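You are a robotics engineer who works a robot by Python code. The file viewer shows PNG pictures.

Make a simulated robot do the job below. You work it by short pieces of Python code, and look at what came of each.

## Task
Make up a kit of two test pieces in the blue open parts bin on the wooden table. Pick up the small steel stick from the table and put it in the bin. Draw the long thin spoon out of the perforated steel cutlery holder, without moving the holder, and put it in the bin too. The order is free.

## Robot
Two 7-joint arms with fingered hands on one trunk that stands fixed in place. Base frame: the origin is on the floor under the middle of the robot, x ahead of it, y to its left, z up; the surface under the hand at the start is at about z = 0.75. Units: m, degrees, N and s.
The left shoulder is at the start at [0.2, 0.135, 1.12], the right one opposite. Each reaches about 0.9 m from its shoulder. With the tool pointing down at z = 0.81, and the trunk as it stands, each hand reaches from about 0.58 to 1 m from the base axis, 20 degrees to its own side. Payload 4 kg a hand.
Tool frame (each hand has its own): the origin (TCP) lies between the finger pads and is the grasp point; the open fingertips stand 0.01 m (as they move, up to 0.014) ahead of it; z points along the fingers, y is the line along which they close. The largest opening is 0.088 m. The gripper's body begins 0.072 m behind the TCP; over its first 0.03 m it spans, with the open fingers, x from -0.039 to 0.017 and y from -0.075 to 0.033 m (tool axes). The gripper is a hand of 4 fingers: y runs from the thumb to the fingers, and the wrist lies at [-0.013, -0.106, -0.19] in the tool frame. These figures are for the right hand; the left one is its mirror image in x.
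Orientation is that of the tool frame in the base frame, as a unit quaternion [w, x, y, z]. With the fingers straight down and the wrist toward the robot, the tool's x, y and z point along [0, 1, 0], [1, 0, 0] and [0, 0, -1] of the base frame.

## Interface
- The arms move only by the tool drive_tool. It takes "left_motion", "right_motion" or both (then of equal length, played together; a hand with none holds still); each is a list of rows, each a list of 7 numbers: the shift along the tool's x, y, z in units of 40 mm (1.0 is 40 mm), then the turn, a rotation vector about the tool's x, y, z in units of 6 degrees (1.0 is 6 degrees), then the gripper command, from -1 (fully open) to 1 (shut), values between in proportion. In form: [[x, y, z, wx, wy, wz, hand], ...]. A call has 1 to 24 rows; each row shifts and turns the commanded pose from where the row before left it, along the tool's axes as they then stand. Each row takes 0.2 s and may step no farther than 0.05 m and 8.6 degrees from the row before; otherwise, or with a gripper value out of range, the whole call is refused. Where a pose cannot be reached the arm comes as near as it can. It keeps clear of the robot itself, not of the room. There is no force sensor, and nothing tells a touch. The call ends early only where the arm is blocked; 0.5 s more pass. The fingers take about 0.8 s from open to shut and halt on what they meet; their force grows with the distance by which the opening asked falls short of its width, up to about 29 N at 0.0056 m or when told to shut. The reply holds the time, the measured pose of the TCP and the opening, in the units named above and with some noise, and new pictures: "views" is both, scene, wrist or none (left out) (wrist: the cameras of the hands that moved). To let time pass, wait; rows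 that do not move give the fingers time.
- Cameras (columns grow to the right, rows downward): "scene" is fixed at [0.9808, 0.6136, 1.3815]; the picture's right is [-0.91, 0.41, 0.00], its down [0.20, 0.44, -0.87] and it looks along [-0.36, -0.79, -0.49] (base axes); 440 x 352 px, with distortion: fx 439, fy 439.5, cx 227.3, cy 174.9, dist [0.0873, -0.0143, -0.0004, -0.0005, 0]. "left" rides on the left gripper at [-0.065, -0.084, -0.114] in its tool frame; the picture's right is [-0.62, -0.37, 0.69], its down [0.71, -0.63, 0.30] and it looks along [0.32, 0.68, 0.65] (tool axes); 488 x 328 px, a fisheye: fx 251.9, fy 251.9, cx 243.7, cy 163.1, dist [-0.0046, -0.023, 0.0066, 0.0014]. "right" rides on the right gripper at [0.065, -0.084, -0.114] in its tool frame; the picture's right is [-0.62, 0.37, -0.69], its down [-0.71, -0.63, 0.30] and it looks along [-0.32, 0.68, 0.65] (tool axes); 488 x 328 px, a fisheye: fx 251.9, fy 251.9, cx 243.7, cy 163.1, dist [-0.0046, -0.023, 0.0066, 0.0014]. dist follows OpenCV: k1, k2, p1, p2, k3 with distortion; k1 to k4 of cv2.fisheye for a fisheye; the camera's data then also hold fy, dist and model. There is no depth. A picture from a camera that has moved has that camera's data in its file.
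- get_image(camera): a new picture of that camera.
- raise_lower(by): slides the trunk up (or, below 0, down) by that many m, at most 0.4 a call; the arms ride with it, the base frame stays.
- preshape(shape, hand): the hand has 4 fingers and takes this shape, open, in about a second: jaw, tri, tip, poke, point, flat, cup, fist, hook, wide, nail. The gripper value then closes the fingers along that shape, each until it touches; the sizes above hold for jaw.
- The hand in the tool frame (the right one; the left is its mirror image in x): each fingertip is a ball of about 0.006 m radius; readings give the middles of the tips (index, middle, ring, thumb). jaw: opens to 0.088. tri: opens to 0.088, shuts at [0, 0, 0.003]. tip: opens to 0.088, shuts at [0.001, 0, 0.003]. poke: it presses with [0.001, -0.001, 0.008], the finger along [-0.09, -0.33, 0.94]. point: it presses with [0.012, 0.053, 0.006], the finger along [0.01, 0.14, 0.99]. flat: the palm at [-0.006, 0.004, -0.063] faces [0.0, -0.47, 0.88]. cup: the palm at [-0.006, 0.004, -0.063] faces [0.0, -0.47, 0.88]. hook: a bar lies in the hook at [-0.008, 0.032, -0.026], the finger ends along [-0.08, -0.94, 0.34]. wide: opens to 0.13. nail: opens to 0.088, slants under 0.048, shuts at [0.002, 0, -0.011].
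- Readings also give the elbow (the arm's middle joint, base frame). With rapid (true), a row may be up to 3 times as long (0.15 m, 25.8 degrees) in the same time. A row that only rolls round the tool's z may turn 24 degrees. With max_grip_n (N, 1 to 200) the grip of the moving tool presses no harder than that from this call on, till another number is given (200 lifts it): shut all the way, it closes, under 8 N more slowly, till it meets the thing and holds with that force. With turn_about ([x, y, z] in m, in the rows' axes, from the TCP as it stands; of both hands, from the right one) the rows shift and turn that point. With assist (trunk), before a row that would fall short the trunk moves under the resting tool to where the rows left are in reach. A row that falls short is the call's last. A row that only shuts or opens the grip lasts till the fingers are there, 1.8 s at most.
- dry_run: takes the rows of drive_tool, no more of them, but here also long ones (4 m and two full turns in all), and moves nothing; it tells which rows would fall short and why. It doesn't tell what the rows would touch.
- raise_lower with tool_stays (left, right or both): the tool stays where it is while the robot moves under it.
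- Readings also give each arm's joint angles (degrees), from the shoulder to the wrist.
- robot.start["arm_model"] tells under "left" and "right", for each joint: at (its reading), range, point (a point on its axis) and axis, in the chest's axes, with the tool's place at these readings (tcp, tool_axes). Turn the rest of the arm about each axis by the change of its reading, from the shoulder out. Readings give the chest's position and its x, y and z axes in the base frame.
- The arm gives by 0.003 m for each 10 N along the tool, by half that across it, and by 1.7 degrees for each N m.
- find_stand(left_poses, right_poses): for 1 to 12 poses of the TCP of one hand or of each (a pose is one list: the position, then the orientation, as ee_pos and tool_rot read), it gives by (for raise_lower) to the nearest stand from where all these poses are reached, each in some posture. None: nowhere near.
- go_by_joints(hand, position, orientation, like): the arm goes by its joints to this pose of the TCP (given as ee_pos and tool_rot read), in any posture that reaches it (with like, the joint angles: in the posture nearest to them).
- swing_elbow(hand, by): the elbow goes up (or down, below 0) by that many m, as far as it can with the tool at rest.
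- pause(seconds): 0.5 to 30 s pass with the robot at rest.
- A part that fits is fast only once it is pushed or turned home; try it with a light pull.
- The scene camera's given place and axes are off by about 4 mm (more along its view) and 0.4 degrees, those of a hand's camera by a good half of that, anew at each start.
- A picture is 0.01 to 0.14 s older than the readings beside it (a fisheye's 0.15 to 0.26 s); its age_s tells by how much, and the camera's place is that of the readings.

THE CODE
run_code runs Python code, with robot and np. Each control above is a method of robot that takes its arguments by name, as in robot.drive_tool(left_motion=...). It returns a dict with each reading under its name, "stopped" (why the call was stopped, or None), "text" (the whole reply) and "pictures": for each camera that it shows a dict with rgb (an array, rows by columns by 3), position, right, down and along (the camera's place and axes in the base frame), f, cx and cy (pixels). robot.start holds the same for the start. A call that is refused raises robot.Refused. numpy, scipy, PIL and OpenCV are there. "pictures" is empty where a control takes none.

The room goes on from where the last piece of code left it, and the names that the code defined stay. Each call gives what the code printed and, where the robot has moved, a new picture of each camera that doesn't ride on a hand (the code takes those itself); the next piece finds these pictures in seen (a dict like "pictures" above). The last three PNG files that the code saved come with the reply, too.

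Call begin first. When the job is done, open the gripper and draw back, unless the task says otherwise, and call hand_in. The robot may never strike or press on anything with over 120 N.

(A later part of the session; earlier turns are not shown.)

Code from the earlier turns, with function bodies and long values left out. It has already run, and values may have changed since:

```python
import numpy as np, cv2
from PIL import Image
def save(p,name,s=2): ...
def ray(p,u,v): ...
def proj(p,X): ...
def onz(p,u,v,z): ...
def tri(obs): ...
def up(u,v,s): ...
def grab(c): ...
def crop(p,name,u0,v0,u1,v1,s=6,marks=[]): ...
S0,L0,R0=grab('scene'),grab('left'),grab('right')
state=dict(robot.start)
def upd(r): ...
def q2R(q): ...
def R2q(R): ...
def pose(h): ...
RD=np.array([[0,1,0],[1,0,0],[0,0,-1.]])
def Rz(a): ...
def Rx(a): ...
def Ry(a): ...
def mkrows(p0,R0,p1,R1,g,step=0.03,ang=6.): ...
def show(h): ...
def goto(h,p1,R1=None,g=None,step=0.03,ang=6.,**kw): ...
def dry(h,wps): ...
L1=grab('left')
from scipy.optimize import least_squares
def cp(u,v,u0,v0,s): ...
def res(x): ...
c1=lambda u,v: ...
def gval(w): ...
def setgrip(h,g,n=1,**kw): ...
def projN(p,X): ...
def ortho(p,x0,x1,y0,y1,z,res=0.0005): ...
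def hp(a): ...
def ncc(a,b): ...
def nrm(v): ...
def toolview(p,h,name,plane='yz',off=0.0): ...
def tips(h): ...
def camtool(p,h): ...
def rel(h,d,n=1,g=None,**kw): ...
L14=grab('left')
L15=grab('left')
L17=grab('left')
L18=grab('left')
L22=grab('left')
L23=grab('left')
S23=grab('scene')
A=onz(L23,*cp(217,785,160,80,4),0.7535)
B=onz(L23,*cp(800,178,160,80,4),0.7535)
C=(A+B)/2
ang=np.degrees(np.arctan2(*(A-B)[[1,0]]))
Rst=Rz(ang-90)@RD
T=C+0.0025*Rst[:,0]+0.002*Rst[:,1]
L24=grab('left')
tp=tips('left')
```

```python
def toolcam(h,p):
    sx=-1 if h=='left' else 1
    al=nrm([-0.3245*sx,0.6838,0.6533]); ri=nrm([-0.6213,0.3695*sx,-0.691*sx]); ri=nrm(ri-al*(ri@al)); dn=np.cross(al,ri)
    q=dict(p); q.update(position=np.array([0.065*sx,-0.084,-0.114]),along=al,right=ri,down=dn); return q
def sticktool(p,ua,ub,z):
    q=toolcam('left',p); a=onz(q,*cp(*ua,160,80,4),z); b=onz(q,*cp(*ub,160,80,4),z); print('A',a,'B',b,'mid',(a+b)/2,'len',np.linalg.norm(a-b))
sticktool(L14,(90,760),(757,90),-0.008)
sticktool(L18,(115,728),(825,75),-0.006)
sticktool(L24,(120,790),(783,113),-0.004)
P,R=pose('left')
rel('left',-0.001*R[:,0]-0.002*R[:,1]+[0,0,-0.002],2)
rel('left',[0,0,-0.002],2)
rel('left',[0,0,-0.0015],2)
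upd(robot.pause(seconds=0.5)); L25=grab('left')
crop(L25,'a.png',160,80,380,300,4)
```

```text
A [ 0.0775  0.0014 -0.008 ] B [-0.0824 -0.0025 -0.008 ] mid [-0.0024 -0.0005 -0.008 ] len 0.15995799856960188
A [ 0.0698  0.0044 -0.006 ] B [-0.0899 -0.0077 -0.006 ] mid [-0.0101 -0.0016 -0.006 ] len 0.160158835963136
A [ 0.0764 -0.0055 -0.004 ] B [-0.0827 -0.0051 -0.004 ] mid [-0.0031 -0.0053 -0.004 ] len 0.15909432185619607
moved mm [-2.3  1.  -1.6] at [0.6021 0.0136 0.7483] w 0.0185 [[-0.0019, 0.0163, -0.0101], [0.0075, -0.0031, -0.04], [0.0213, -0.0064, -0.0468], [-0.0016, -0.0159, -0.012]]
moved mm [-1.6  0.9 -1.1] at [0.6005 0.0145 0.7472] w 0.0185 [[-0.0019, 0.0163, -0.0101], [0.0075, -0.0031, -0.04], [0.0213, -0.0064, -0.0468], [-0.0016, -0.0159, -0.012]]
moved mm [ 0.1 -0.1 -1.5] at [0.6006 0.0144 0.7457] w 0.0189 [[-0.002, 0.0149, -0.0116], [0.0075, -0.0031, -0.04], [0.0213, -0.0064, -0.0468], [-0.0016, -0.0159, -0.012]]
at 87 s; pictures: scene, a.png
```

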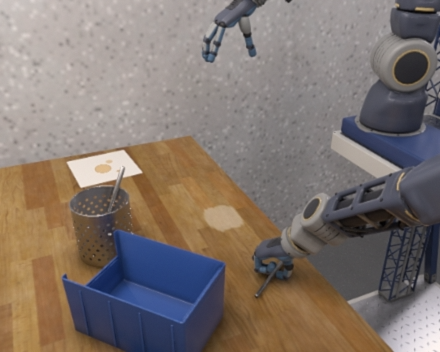

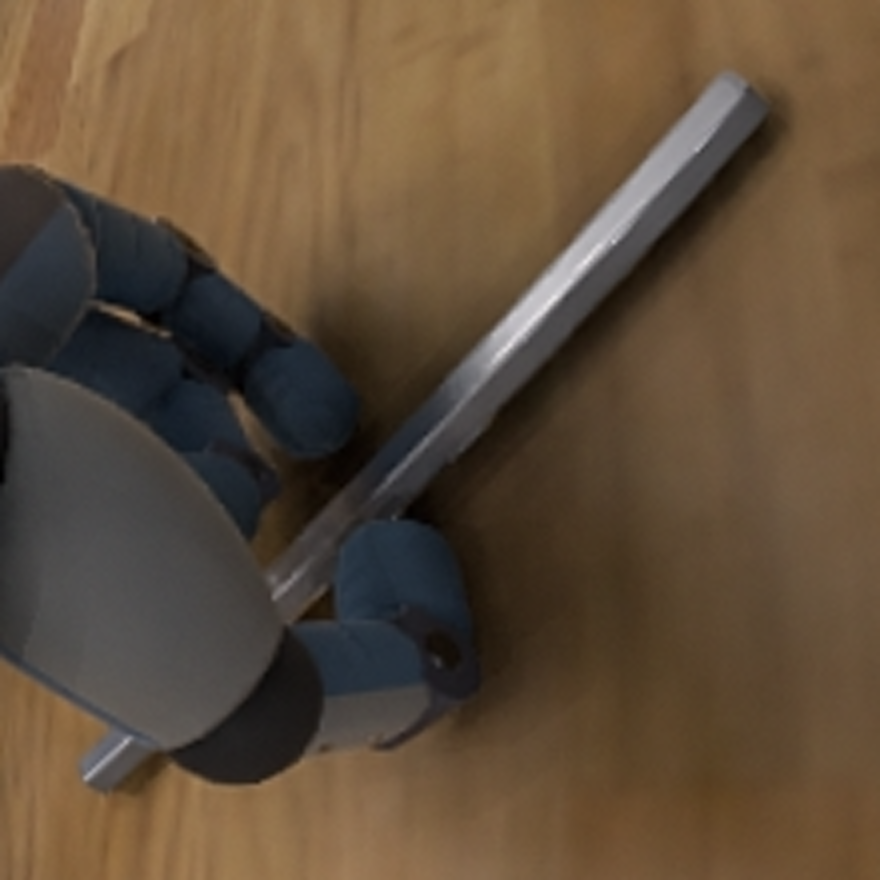

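```python
sticktool(L25,(92,778),(750,90),-0.008)
rel('left',[0,0,-0.001])
setgrip('left',1.0,1,max_grip_n=5)
for i in range(4):
    upd(robot.pause(seconds=0.5)); print(state['left_grip_width'],state['left_fingertips'],state['left_ee_pos'])
ims=[grab('left')]
for dz in [0.002,0.002,0.003,0.004,0.006]:
    rel('left',[0,0,dz],2); upd(robot.pause(seconds=0.5)); ims.append(grab('left'))
def sheet(ims,name,u0=160,v0=80,u1=380,v1=300,s=2,cols=3):
    t=[cv2.resize(np.asarray(p['rgb']).astype(np.uint8)[v0:v1,u0:u1],None,fx=s,fy=s,interpolation=cv2.INTER_CUBIC) for p in ims]
    while len(t)%cols: t.append(t[0]*0)
    Image.fromarray(np.vstack([np.hstack(t[i:i+cols]) for i in range(0,len(t),cols)])).save(name)
sheet(ims,'a.png')
```

```text
A [ 0.0785 -0.002  -0.008 ] B [-0.0818 -0.0016 -0.008 ] mid [-0.0016 -0.0018 -0.008 ] len 0.16032389345189269
moved mm [ 0.5 -0.4 -0.1] at [0.6009 0.0142 0.7452] w 0.0191 [[-0.0018, 0.0158, -0.0122], [0.0075, -0.0031, -0.04], [0.0213, -0.0064, -0.0468], [-0.0016, -0.0159, -0.012]]
w 0.0102 [[-0.003, 0.0093, -0.0107], [0.0075, -0.0031, -0.04], [0.0213, -0.0064, -0.0468], [-0.0021, -0.0112, -0.0124]]
0.0071 [[-0.0028, 0.0072, -0.0113], [0.0071, -0.003, -0.043], [0.0215, -0.006, -0.0476], [-0.0021, -0.0112, -0.0124]] [0.6031, 0.0148, 0.7452]
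0.0059 [[-0.0028, 0.0072, -0.0113], [0.0074, -0.003, -0.0461], [0.0224, -0.0054, -0.0509], [-0.0021, -0.0112, -0.0124]] [0.603, 0.0146, 0.7454]
0.0058 [[-0.0028, 0.0072, -0.0113], [0.0063, -0.0019, -0.0468], [0.0211, -0.0048, -0.0531], [-0.0021, -0.0112, -0.0124]] [0.603, 0.0146, 0.7454]
0.0058 [[-0.0028, 0.0072, -0.0113], [0.0063, -0.0019, -0.0468], [0.0211, -0.0048, -0.0531], [-0.0021, -0.0112, -0.0124]] [0.603, 0.0146, 0.7454]
moved mm [-0.9 -1.6 -1.7] at [0.6021 0.013  0.7437] w 0.0049 [[-0.0032, 0.0065, -0.0111], [0.0063, -0.0019, -0.0468], [0.0211, -0.0048, -0.0531], [-0.0021, -0.0112, -0.0124]]
moved mm [-0.2  0.7  2.4] at [0.6019 0.0142 0.7466] w 0.0037 [[-0.0023, 0.0054, -0.0097], [0.0063, -0.0019, -0.0468], [0.0205, -0.004, -0.0537], [-0.0018, -0.0106, -0.012]]
moved mm [-1.1  0.   4. ] at [0.6008 0.0141 0.7506] w 0.0035 [[-0.0021, 0.0067, -0.0106], [0.0063, -0.0019, -0.0468], [0.0205, -0.004, -0.0537], [-0.0018, -0.0106, -0.012]]
moved mm [ 1.5 -1.2  4.1] at [0.6023 0.0129 0.7546] w 0.0035 [[-0.0021, 0.0067, -0.0106], [0.0063, -0.0019, -0.0468], [0.0205, -0.004, -0.0537], [-0.0018, -0.0106, -0.012]]
moved mm [-1.2  0.7  5.6] at [0.6013 0.014  0.7599] w 0.0033 [[-0.0038, 0.0066, -0.0104], [0.0073, -0.0024, -0.0481], [0.0205, -0.004, -0.0537], [-0.0026, -0.01, -0.0112]]
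at 97 s; pictures: scene, a.png
```

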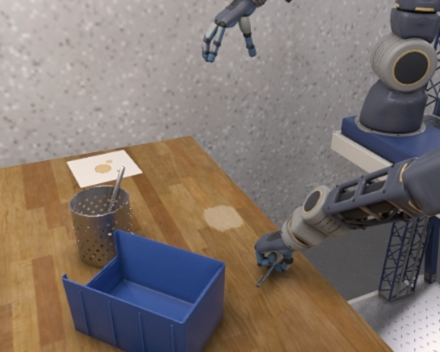

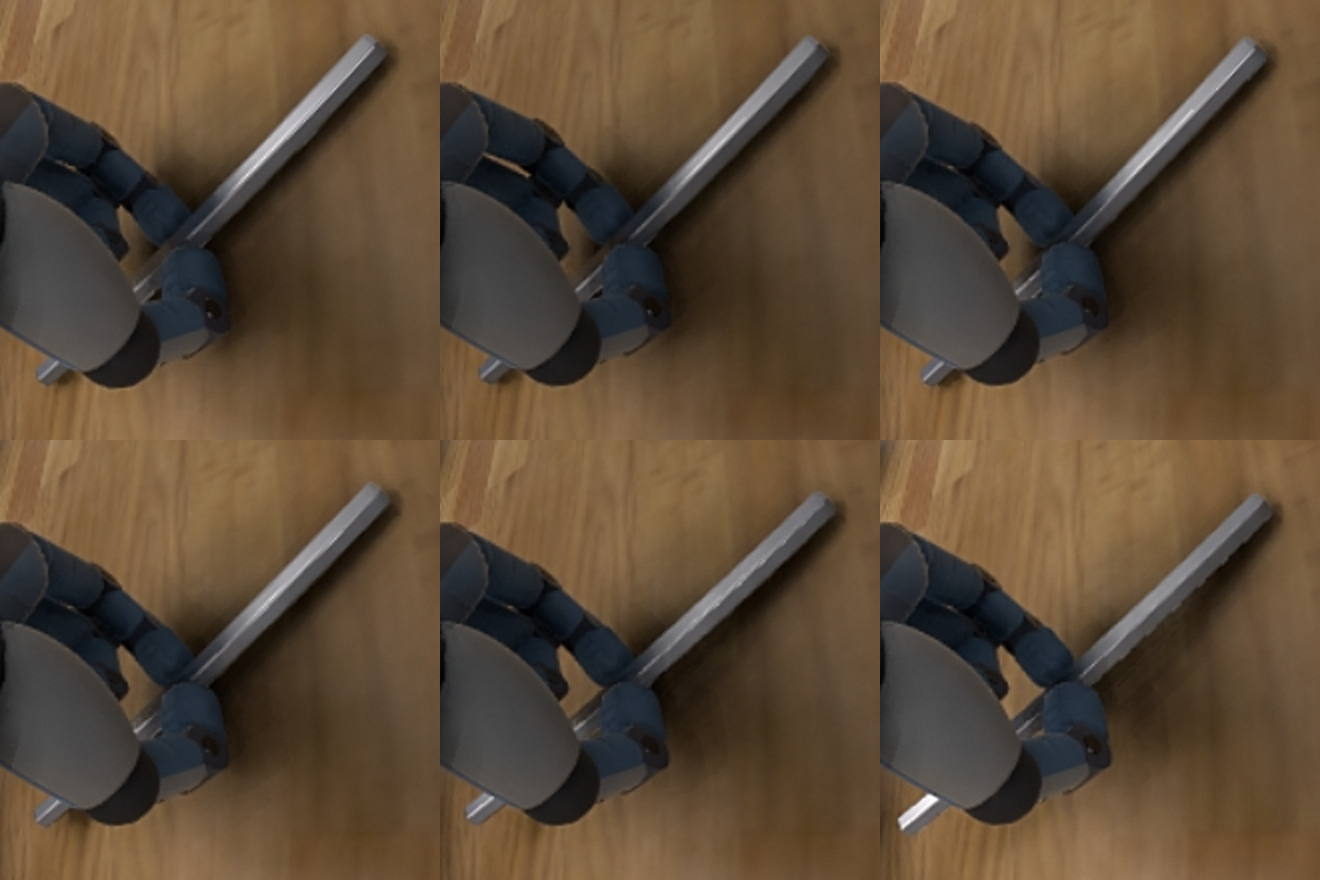

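```python
def stickfit(p,ua,ub,L=0.160):
    q=toolcam('left',p); oa,da=ray(q,*cp(*ua,160,80,4)); ob,db=ray(q,*cp(*ub,160,80,4))
    def f(t):
        a=oa+t[0]*da;b=ob+t[1]*db; s=(-0.0025-b[0])/(a[0]-b[0]); m=b+s*(a-b)
        return [np.linalg.norm(a-b)-L,0.5*(m[1]+0.002),0.5*(m[2]+0.008)]
    t=least_squares(f,[0.2,0.14]).x; a=oa+t[0]*da;b=ob+t[1]*db; d=nrm(a-b)
    print('A',a,'B',b,'mid',(a+b)/2,'pitch',np.degrees(np.arcsin(-d[2])).round(1),'yaw',np.degrees(np.arctan2(d[1],d[0])).round(1)); return a,b
stickfit(ims[0],(90,755),(750,88)); stickfit(ims[-1],(46,772),(770,130)); stickfit(L15,(80,738),(822,95)); stickfit(L17,(66,744),(822,108))
crop(ims[-1],'a.png',160,80,380,300,4)
crop(ims[-1],'b.png',215,165,295,245,12)
```

```text
A [ 0.0783  0.003  -0.0071] B [-0.0815 -0.0039 -0.0112] mid [-0.0016 -0.0004 -0.0092] pitch -1.5 yaw 2.5
A [ 0.0784 -0.0015 -0.018 ] B [-0.0805 -0.0017  0.0011] mid [-0.001  -0.0016 -0.0085] pitch 6.8 yaw 0.1
A [ 0.0709  0.0021 -0.0138] B [-0.0884 -0.0063 -0.0016] mid [-0.0087 -0.0021 -0.0077] pitch 4.4 yaw 3.0
A [ 0.0709  0.0005 -0.0172] B [-0.0878 -0.0048  0.0026] mid [-0.0084 -0.0021 -0.0073] pitch 7.1 yaw 1.9
at 97 s; pictures: a.png, b.png
```

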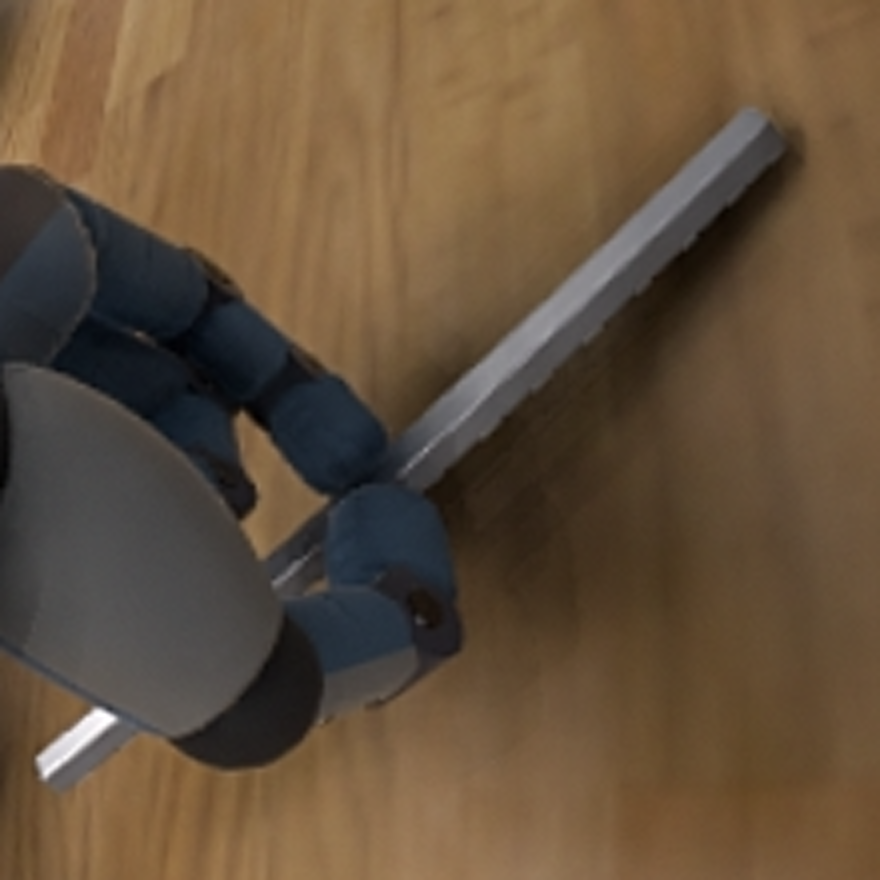

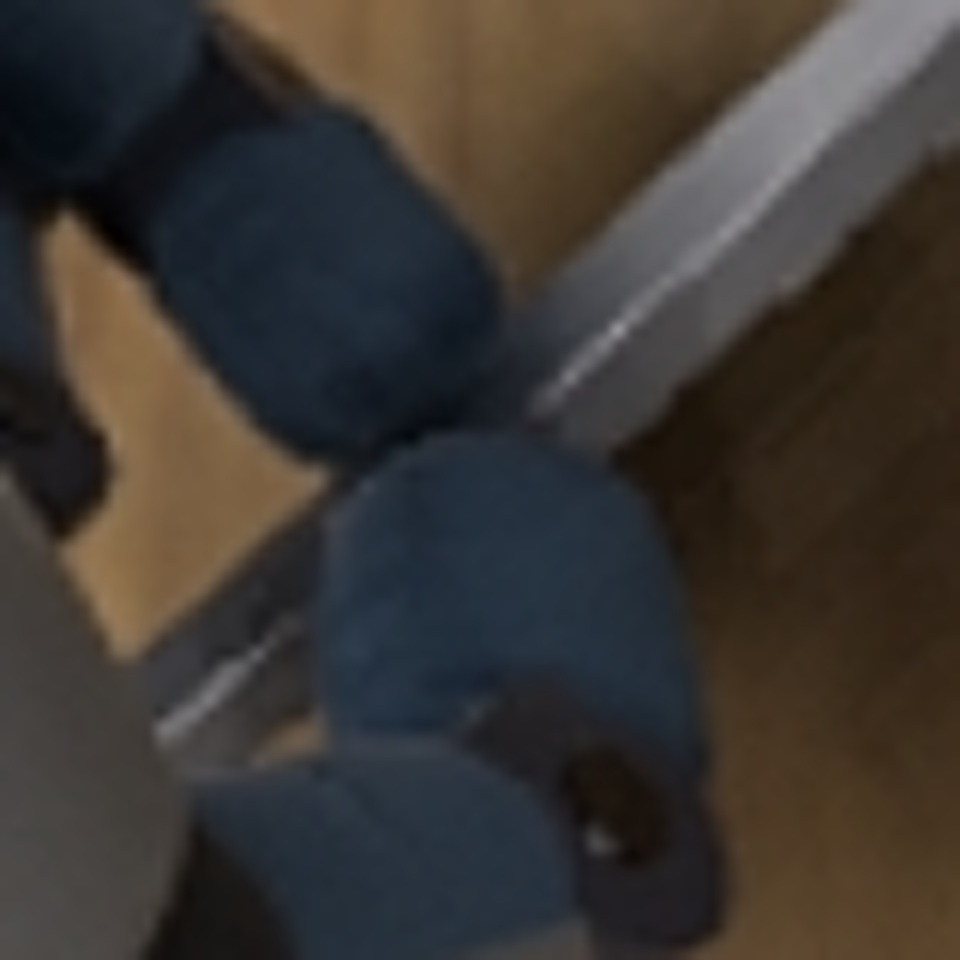

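```python
ims=[]
for dz in [0.006,0.008,0.010]:
    rel('left',[0,0,dz],3); upd(robot.pause(seconds=1.0)); ims.append(grab('left'))
sheet(ims,'a.png')
crop(ims[-1],'b.png',160,80,380,300,4)
```

```text
moved mm [ 1.1 -0.4  6.9] at [0.6024 0.0135 0.7667] w 0.0033 [[-0.0038, 0.0066, -0.0104], [0.0073, -0.0024, -0.0481], [0.0205, -0.004, -0.0537], [-0.0026, -0.01, -0.0112]]
moved mm [-0.6 -0.1  8.3] at [0.6018 0.0135 0.775 ] w 0.0033 [[-0.0034, 0.0065, -0.0117], [0.0073, -0.0024, -0.0481], [0.0205, -0.004, -0.0537], [-0.0026, -0.01, -0.0112]]
moved mm [-0.4  0.1  9.4] at [0.6013 0.0136 0.7843] w 0.0035 [[-0.0034, 0.0065, -0.0117], [0.0073, -0.0024, -0.0481], [0.0205, -0.004, -0.0537], [-0.0022, -0.0102, -0.0118]]
at 103 s; pictures: scene, a.png, b.png
```

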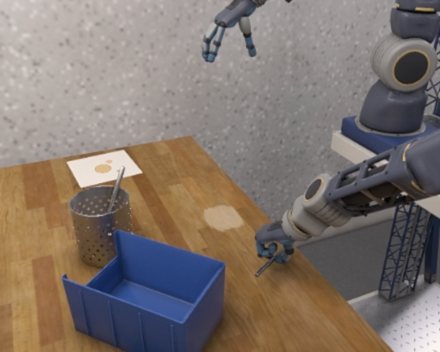

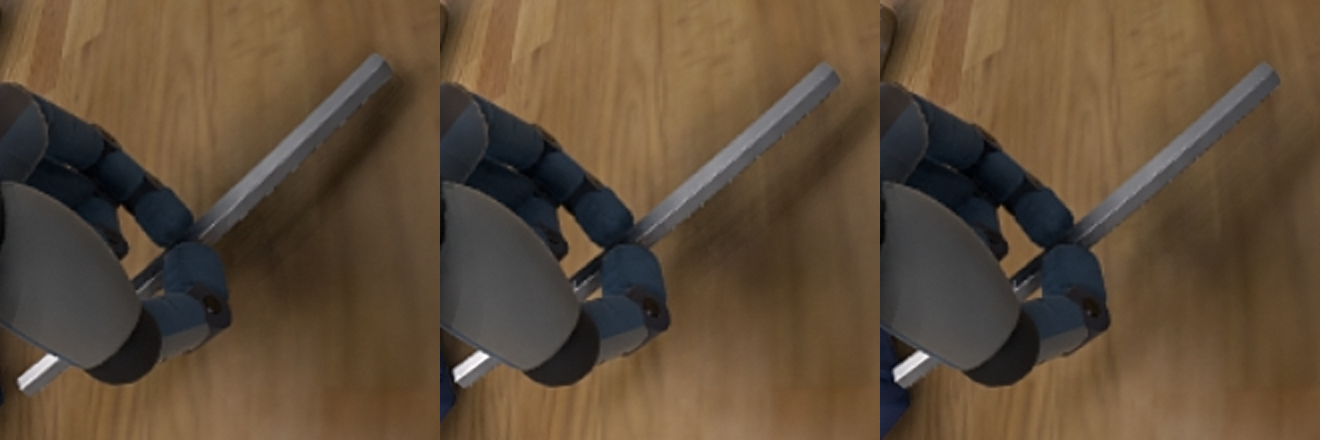

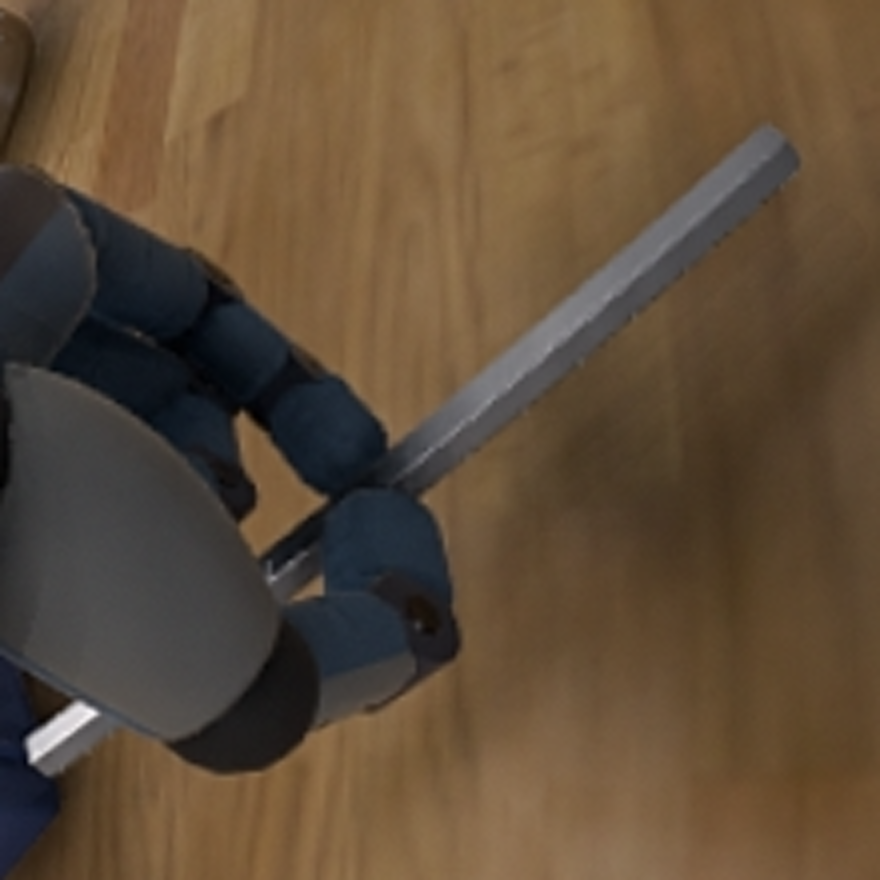

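```python
stickfit(ims[-1],(38,762),(785,143))
upd(robot.pause(seconds=5)); l=grab('left'); print(state['left_grip_width'],state['left_fingertips'])
sheet([ims[-1],l],'a.png',s=3,cols=2)
BC=np.array([0.8678,0.0326,0.0]); U=np.array([0.648,-0.762,0]); V=np.array([0.762,0.648,0]); Z=np.array([0,0,1.])
def binR(tx,ty,yaw=40.4): return Rz(yaw)@RD@Ry(ty)@Rx(tx)
for tx in (20,-20):
  for ty in (9,-9):
    R=binR(tx,ty); w=R@[0.013,-0.106,-0.19]; d=R@[np.cos(np.radians(10)),0,-np.sin(np.radians(10))]
    print(tx,ty,'wrist uvz',w@U,w@V,w[2],'stick dir',d@U,d@V,d[2])
```

```text
A [ 0.0777  0.0002 -0.0196] B [-0.0806 -0.0037  0.003 ] mid [-0.0014 -0.0018 -0.0083] pitch 8.1 yaw 1.4
0.0035 [[-0.0034, 0.0065, -0.0117], [0.0073, -0.0024, -0.0481], [0.0205, -0.004, -0.0537], [-0.0022, -0.0102, -0.0118]]
20 9 wrist uvz 0.020780715413184644 -0.034624965269636 0.2141848892793064 stick dir -0.9474394069218698 0.05903753716640932 0.3152248189351109
20 -9 wrist uvz -0.04644060175287753 -0.03465121078371274 0.2101175931882604 stick dir -0.9985060622876137 0.059017598987885646 0.007109070915237831
-20 9 wrist uvz 0.00948557402996469 -0.1646326459137628 0.14256931602328093 stick dir -0.9473930175056612 -0.05977734491140645 0.3152248189351109
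-20 -9 wrist uvz -0.03504394488935674 -0.1646500317693946 0.13850201993223493 stick dir -0.9984596728714051 -0.059797283089930126 0.007109070915237831
at 108 s; pictures: scene, a.png
```

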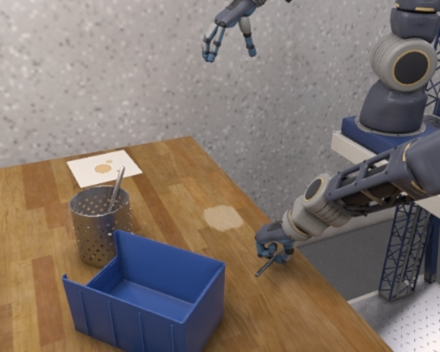

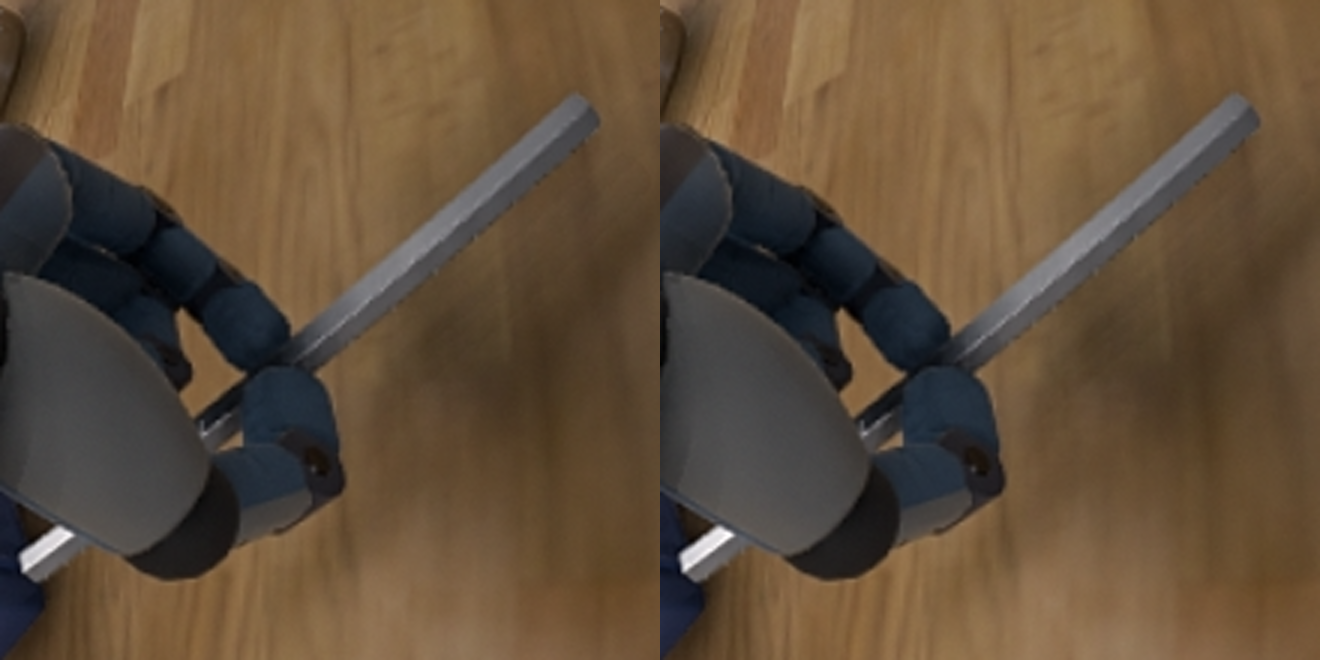

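```python
Rb=binR(20,-8)
Pb=BC-0.005*U-0.005*V
dry('left',[([0.61,0.0,0.80],Rz(-10)@RD),([0.61,0.0,0.80],Rb),([0.63,0.0,0.92],Rb),(Pb+0.92*Z,Rb),(Pb+0.76*Z,Rb)])
print(robot.find_stand(left_poses=[list(map(float,Pb+0.92*Z))+R2q(Rb),list(map(float,Pb+0.76*Z))+R2q(Rb)])['text'])
```

```text
8 every row is in reach
left fingertips at the last pose, as now bent (base frame): [[0.87, 0.038, 0.77], [0.864, 0.053, 0.805], [0.855, 0.064, 0.81], [0.858, 0.03, 0.776]]
by: 0.0
at 108 s; pictures: scene
```

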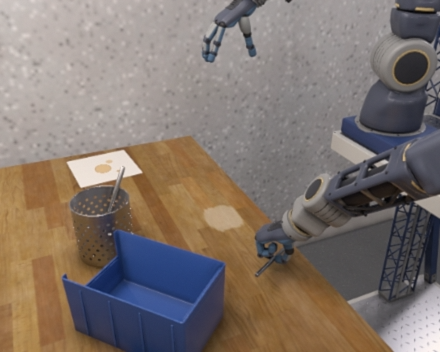

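```python
goto('left',[0.612,0.005,0.79],Rz(-10)@RD,step=0.005,ang=3); print(state['left_grip_width'])
l1=grab('left')
goto('left',[0.62,0.0,0.79],Rb,step=0.005,ang=3); print(state['left_grip_width'],state['left_fingertips']); show('left')
upd(robot.pause(seconds=1)); l2=grab('left')
sheet([l1,l2],'a.png',s=3,cols=2)
```

```text
err mm [ 1.1 -0.1  1.9] deg [-0.2  0.1 -0.1]
0.0035
err mm [ 0.   0.9 -0.1] deg [-0.1 -0.  -0.4]
0.003 [[-0.0034, 0.0065, -0.0117], [0.0073, -0.0024, -0.0481], [0.0205, -0.004, -0.0537], [-0.0018, -0.0098, -0.0109]]
left p [0.62   0.0009 0.7899] x [-0.637  0.758 -0.142] y [ 0.75   0.567 -0.34 ] z [-0.177 -0.323 -0.93 ] w 0.003 j [37.3, 98.7, 75.1, 120.5, 56.3, -85.7, -51.1] elb [0.5035, 0.3189, 1.0593] chest [0.2013, 0.0004, 1.1203]
at 116 s; pictures: scene, a.png
```

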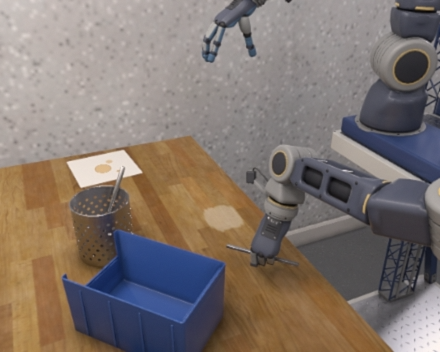

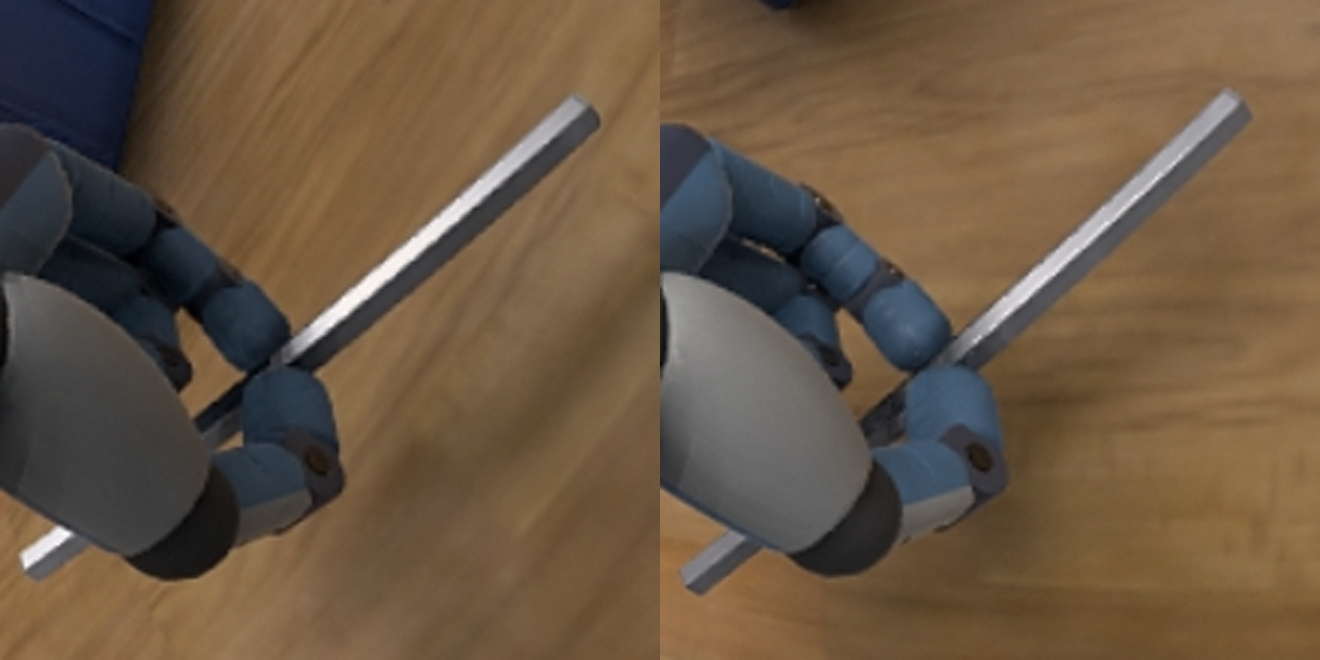

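```python
stickfit(l2,((692-660)*4/3,582*4/3),((1240-660)*4/3,102*4/3))
goto('left',[0.64,0.0,0.91],Rb,step=0.008); print(state['left_grip_width'])
goto('left',Pb+0.91*Z,Rb,step=0.01); print(state['left_grip_width']); show('left')
upd(robot.pause(seconds=0.5)); L30=grab('left'); S30=grab('scene')
save(L30,'a.png',2)
crop(S30,'b.png',40,110,260,350,4)
```

```text
A [ 0.0782 -0.0025 -0.0191] B [-0.0803 -0.0016  0.0028] mid [-0.0011 -0.0021 -0.0082] pitch 7.9 yaw -0.3
err mm [-2.6 -0.8 -1.3] deg [-0.  -0.   0.1]
0.0024
err mm [ 1.3 -0.4  1.6] deg [ 0.1 -0.5  0.4]
0.0024
left p [0.8621 0.0328 0.9116] x [-0.645  0.75  -0.144] y [ 0.746  0.578 -0.33 ] z [-0.165 -0.32  -0.933] w 0.0024 j [22.2, 88.2, 88.2, 65.8, 75.4, -79.5, -92.9] elb [0.5488, 0.2378, 1.1277] chest [0.2015, 0.0003, 1.1177]
at 126 s; pictures: scene, a.png, b.png
```

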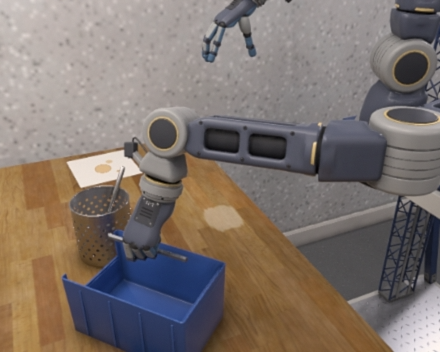

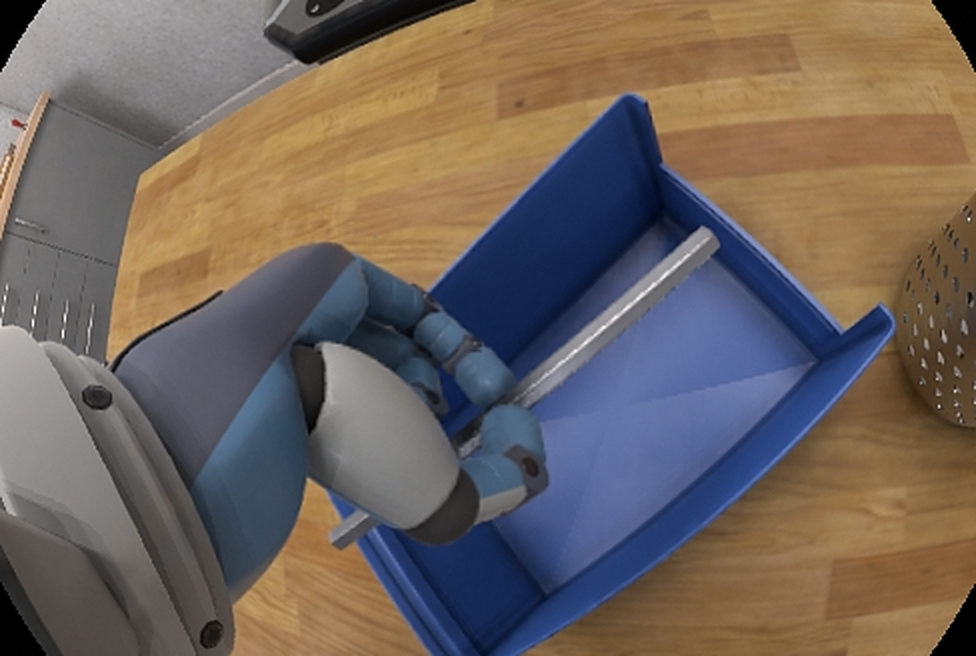

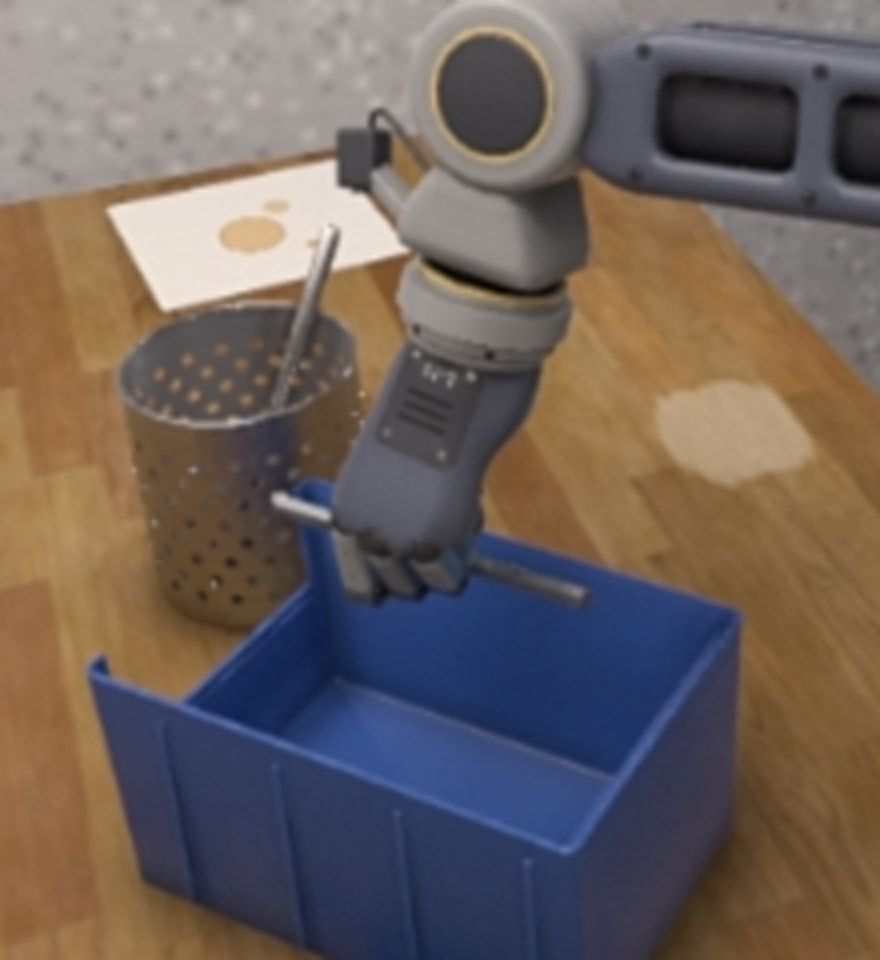

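```python
def uvz(X): d=np.array(X)-BC; return np.array([d@U,d@V,d[2]])
print('FL top',uvz(onz(L30,*up(628,95,2),0.877)),'FR top',uvz(onz(L30,*up(893,322,2),0.877)))
for n,q in [('FL',(663,216)),('FR',(817,360)),('RR',(546,594))]: print(n,uvz(onz(L30,*up(*q,2),0.755)))
print(tri([(L30,*up(663,216,2)),(L1,*c1(275,445))]),tri([(L30,*up(817,360,2)),(L1,*c1(590,292)),(S0,*up(373,838,3))]))
goto('left',Pb+0.80*Z,Rb,step=0.008); print(state['left_grip_width']); show('left')
L31=grab('left'); S31=grab('scene')
save(L31,'a.png',2)
crop(S31,'b.png',40,110,260,350,4)
```

```text
FL top [0.1105 0.0702 0.877 ] FR top [ 0.1113 -0.0684  0.877 ]
FL [0.1045 0.0668 0.755 ]
FR [ 0.1078 -0.0634  0.755 ]
RR [-0.1098 -0.0632  0.755 ]
(array([ 0.9777, -0.0053,  0.776 ]), [array([-0.1, -0.2]), array([ 0.1, -0. ])]) (array([ 0.8879, -0.0907,  0.7622]), [array([1.4, 0.5]), array([-1. ,  0.5]), array([0.5, 0.1])])
err mm [-2.   0.6 -1.2] deg [ 0.1  0.2 -0.2]
0.0024
left p [0.8588 0.0338 0.7988] x [-0.64   0.756 -0.137] y [ 0.747  0.571 -0.34 ] z [-0.179 -0.32  -0.93 ] w 0.0024 j [21.1, 97.6, 83.6, 62.6, 69.4, -71.4, -92.2] elb [0.547, 0.2292, 1.0637] chest [0.2008, 0.0003, 1.1155]
at 129 s; pictures: scene, a.png, b.png
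```

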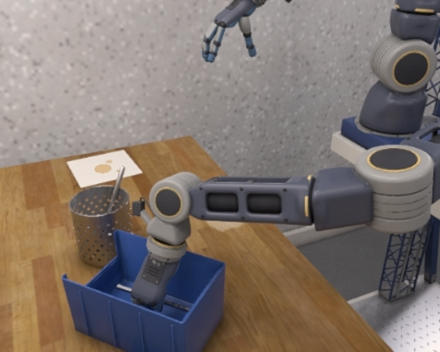

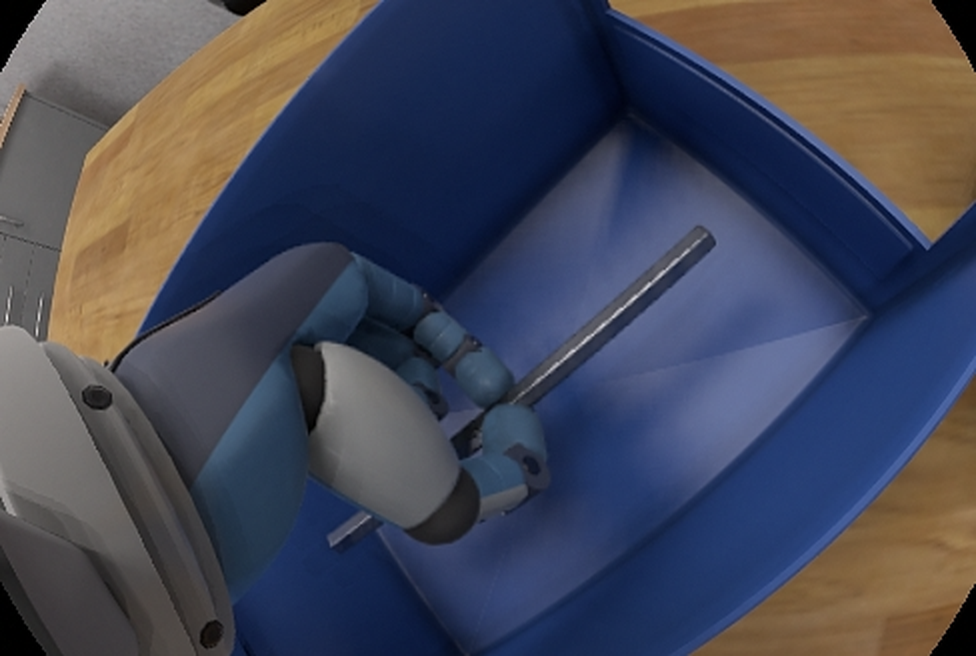

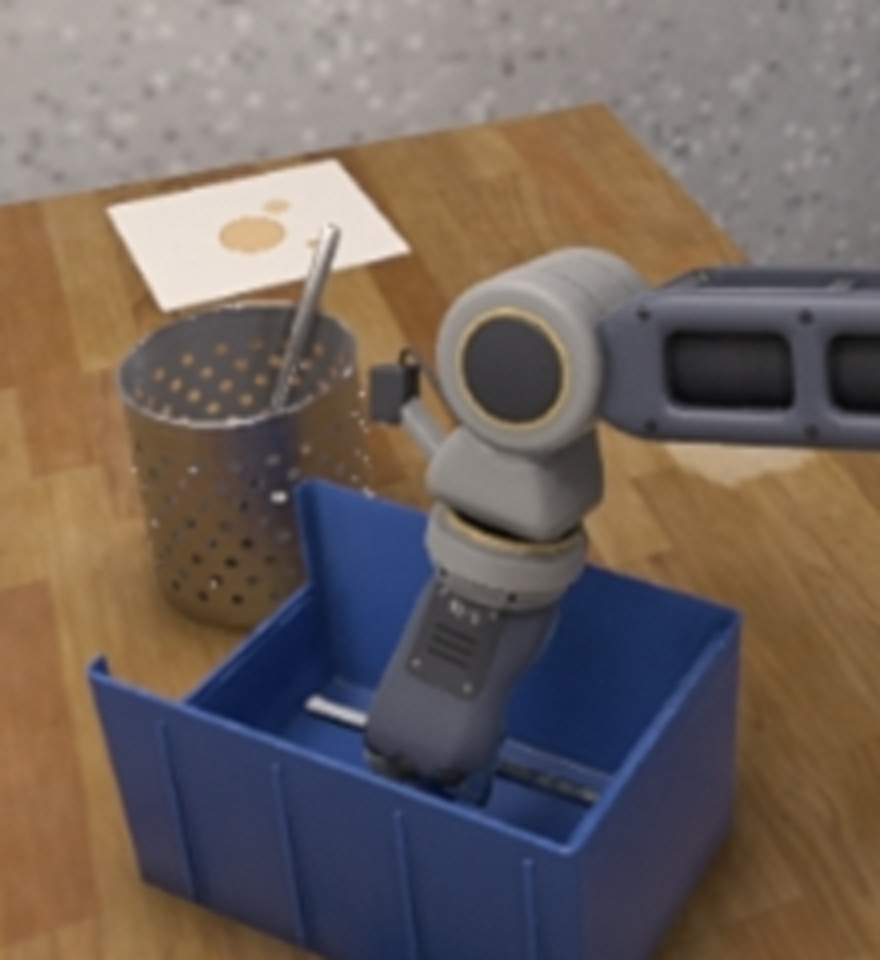

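```python
for n,a,b in [('FL',(663,216),(628,113)),('FR',(817,360),(868,317)),('RR',(546,594),(469,655))]:
    X,e=tri([(L30,*up(*a,2)),(L31,*up(*b,2))]); print(n,uvz(X),e, uvz(onz(L31,*up(*b,2),0.754)))
P,R=pose('left')
for n,q in [('stick',[-0.001,-0.002,-0.008]),('A',[0.078,-0.002,-0.019]),('B',[-0.08,-0.002,0.003]),('idx',[-0.003,0.0065,-0.011]),('idx dist',[-0.003,0.02,-0.012]),('knuckle',[0.01,0.035,-0.07]),('pip',[0,0.042,-0.03]),('cam',[-0.065,-0.084,-0.114])]:
    print(n,uvz(P+R@q))
```

```text
FL [0.1067 0.0696 0.7469] [array([ 0.4, -0.1]), array([-0.6,  0.2])] [0.1046 0.065  0.754 ]
FR [ 0.1104 -0.0649  0.7425] [array([0.3, 0.5]), array([-0.5, -0.8])] [ 0.1061 -0.0645  0.754 ]
RR [-0.1181 -0.0648  0.7384] [array([0.3, 0.3]), array([-0.4, -0.5])] [-0.1059 -0.064   0.754 ]
stick [-0.0069 -0.0052  0.8071]
A [-0.0866 -0.0013  0.8065]
B [ 0.0728 -0.0092  0.8076]
idx [-0.0049  0.0038  0.8072]
idx dist [-0.0043  0.0168  0.8036]
knuckle [-0.0239  0.0509  0.8507]
pip [-0.0085  0.0437  0.8124]
cam [ 0.039  -0.046   0.9423]
at 129 s; pictures: none, as the robot has not moved
```

```python
goto('left',Pb+0.766*Z,Rb,step=0.006); print(state['left_grip_width'],state['left_fingertips'])
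goto('left',Pb+0.7565*Z,Rb,step=0.003); print(state['left_grip_width'],state['left_fingertips']); show('left')
upd(robot.pause(seconds=0.5)); L32=grab('left'); S32=grab('scene')
save(L32,'a.png',2)
crop(S32,'b.png',40,110,260,350,4)
```

```text
err mm [1.7 0.9 0.8] deg [ 0.1  0.2 -0.2]
0.0024 [[-0.0041, 0.0055, -0.0105], [0.0073, -0.0024, -0.0481], [0.0205, -0.004, -0.0537], [-0.0018, -0.0098, -0.0109]]
err mm [-1.1 -0.5  1.4] deg [ 0.1  0.2 -0.2]
0.0024 [[-0.0041, 0.0055, -0.0105], [0.0073, -0.0024, -0.0481], [0.0205, -0.004, -0.0537], [-0.0018, -0.0098, -0.0109]]
left p [0.8596 0.0327 0.7579] x [-0.64   0.756 -0.137] y [ 0.747  0.571 -0.34 ] z [-0.179 -0.32  -0.93 ] w 0.0024 j [19.3, 100.7, 81.4, 58.6, 68.3, -67.5, -92.7] elb [0.5462, 0.2132, 1.045] chest [0.2008, 0.0003, 1.1155]
at 132 s; pictures: scene, a.png, b.png
```

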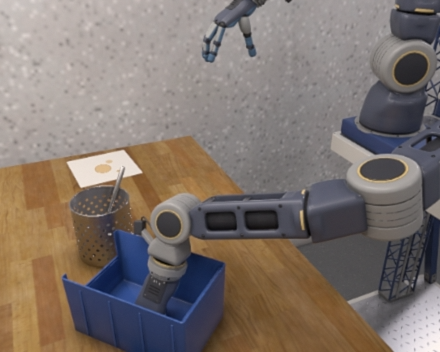

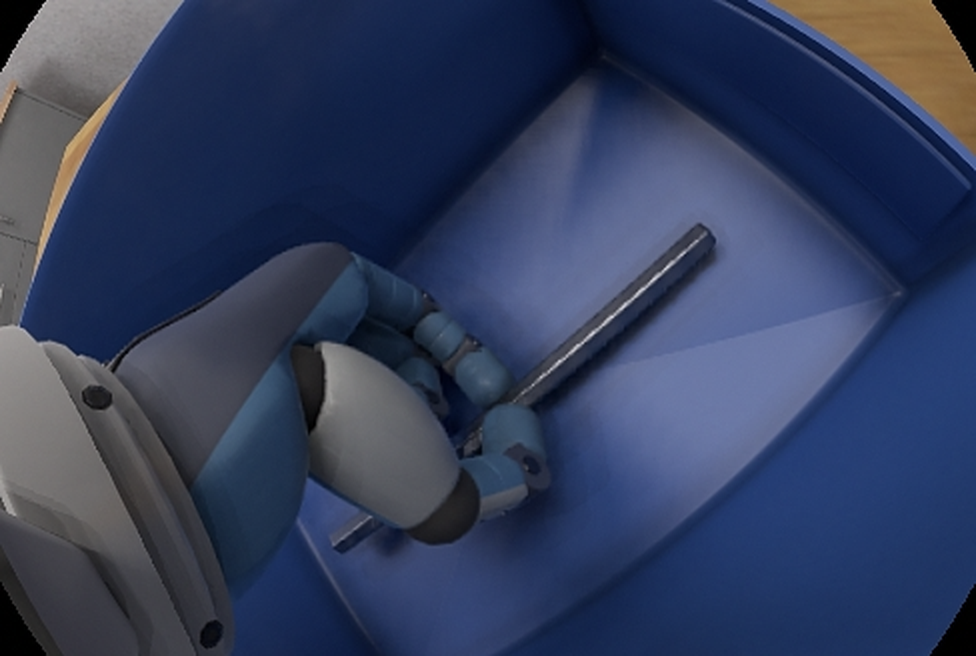

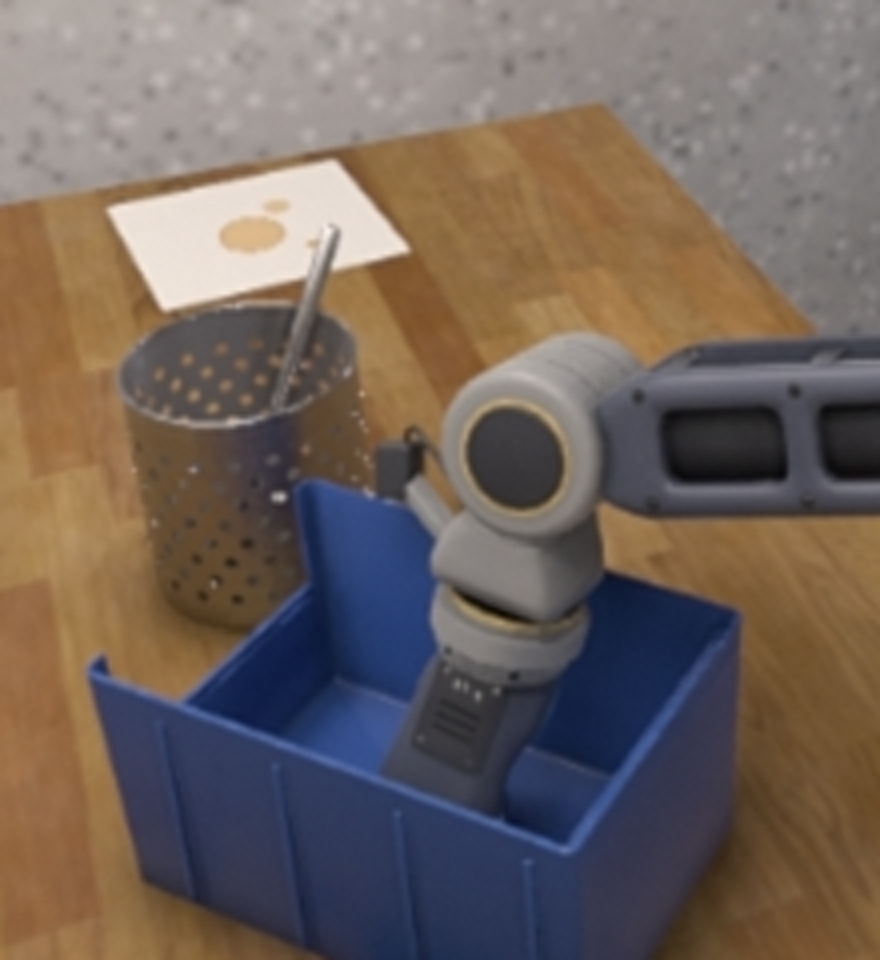

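```python
setgrip('left',gval(0.016),3)
upd(robot.pause(seconds=0.7)); L33=grab('left'); show('left')
rel('left',[0,0,0.02],4)
upd(robot.pause(seconds=0.5)); L34=grab('left')
save(L33,'a.png',2); save(L34,'b.png',2)
```

```text
w 0.0171 [[-0.0022, 0.0137, -0.0106], [0.0068, -0.0026, -0.0402], [0.021, -0.0056, -0.0467], [-0.0017, -0.0146, -0.0108]]
left p [0.8597 0.0329 0.7583] x [-0.64   0.756 -0.137] y [ 0.747  0.571 -0.34 ] z [-0.179 -0.32  -0.93 ] w 0.0171 j [19.3, 100.7, 81.4, 58.6, 68.3, -67.5, -92.7] elb [0.5462, 0.2132, 1.045] chest [0.2008, 0.0003, 1.1155]
moved mm [ 0.3  1.  21.1] at [0.86   0.0339 0.7794] w 0.0171 [[-0.0022, 0.0137, -0.0106], [0.0068, -0.0026, -0.0402], [0.021, -0.0056, -0.0467], [-0.0017, -0.0146, -0.0108]]
at 136 s; pictures: scene, a.png, b.png
```

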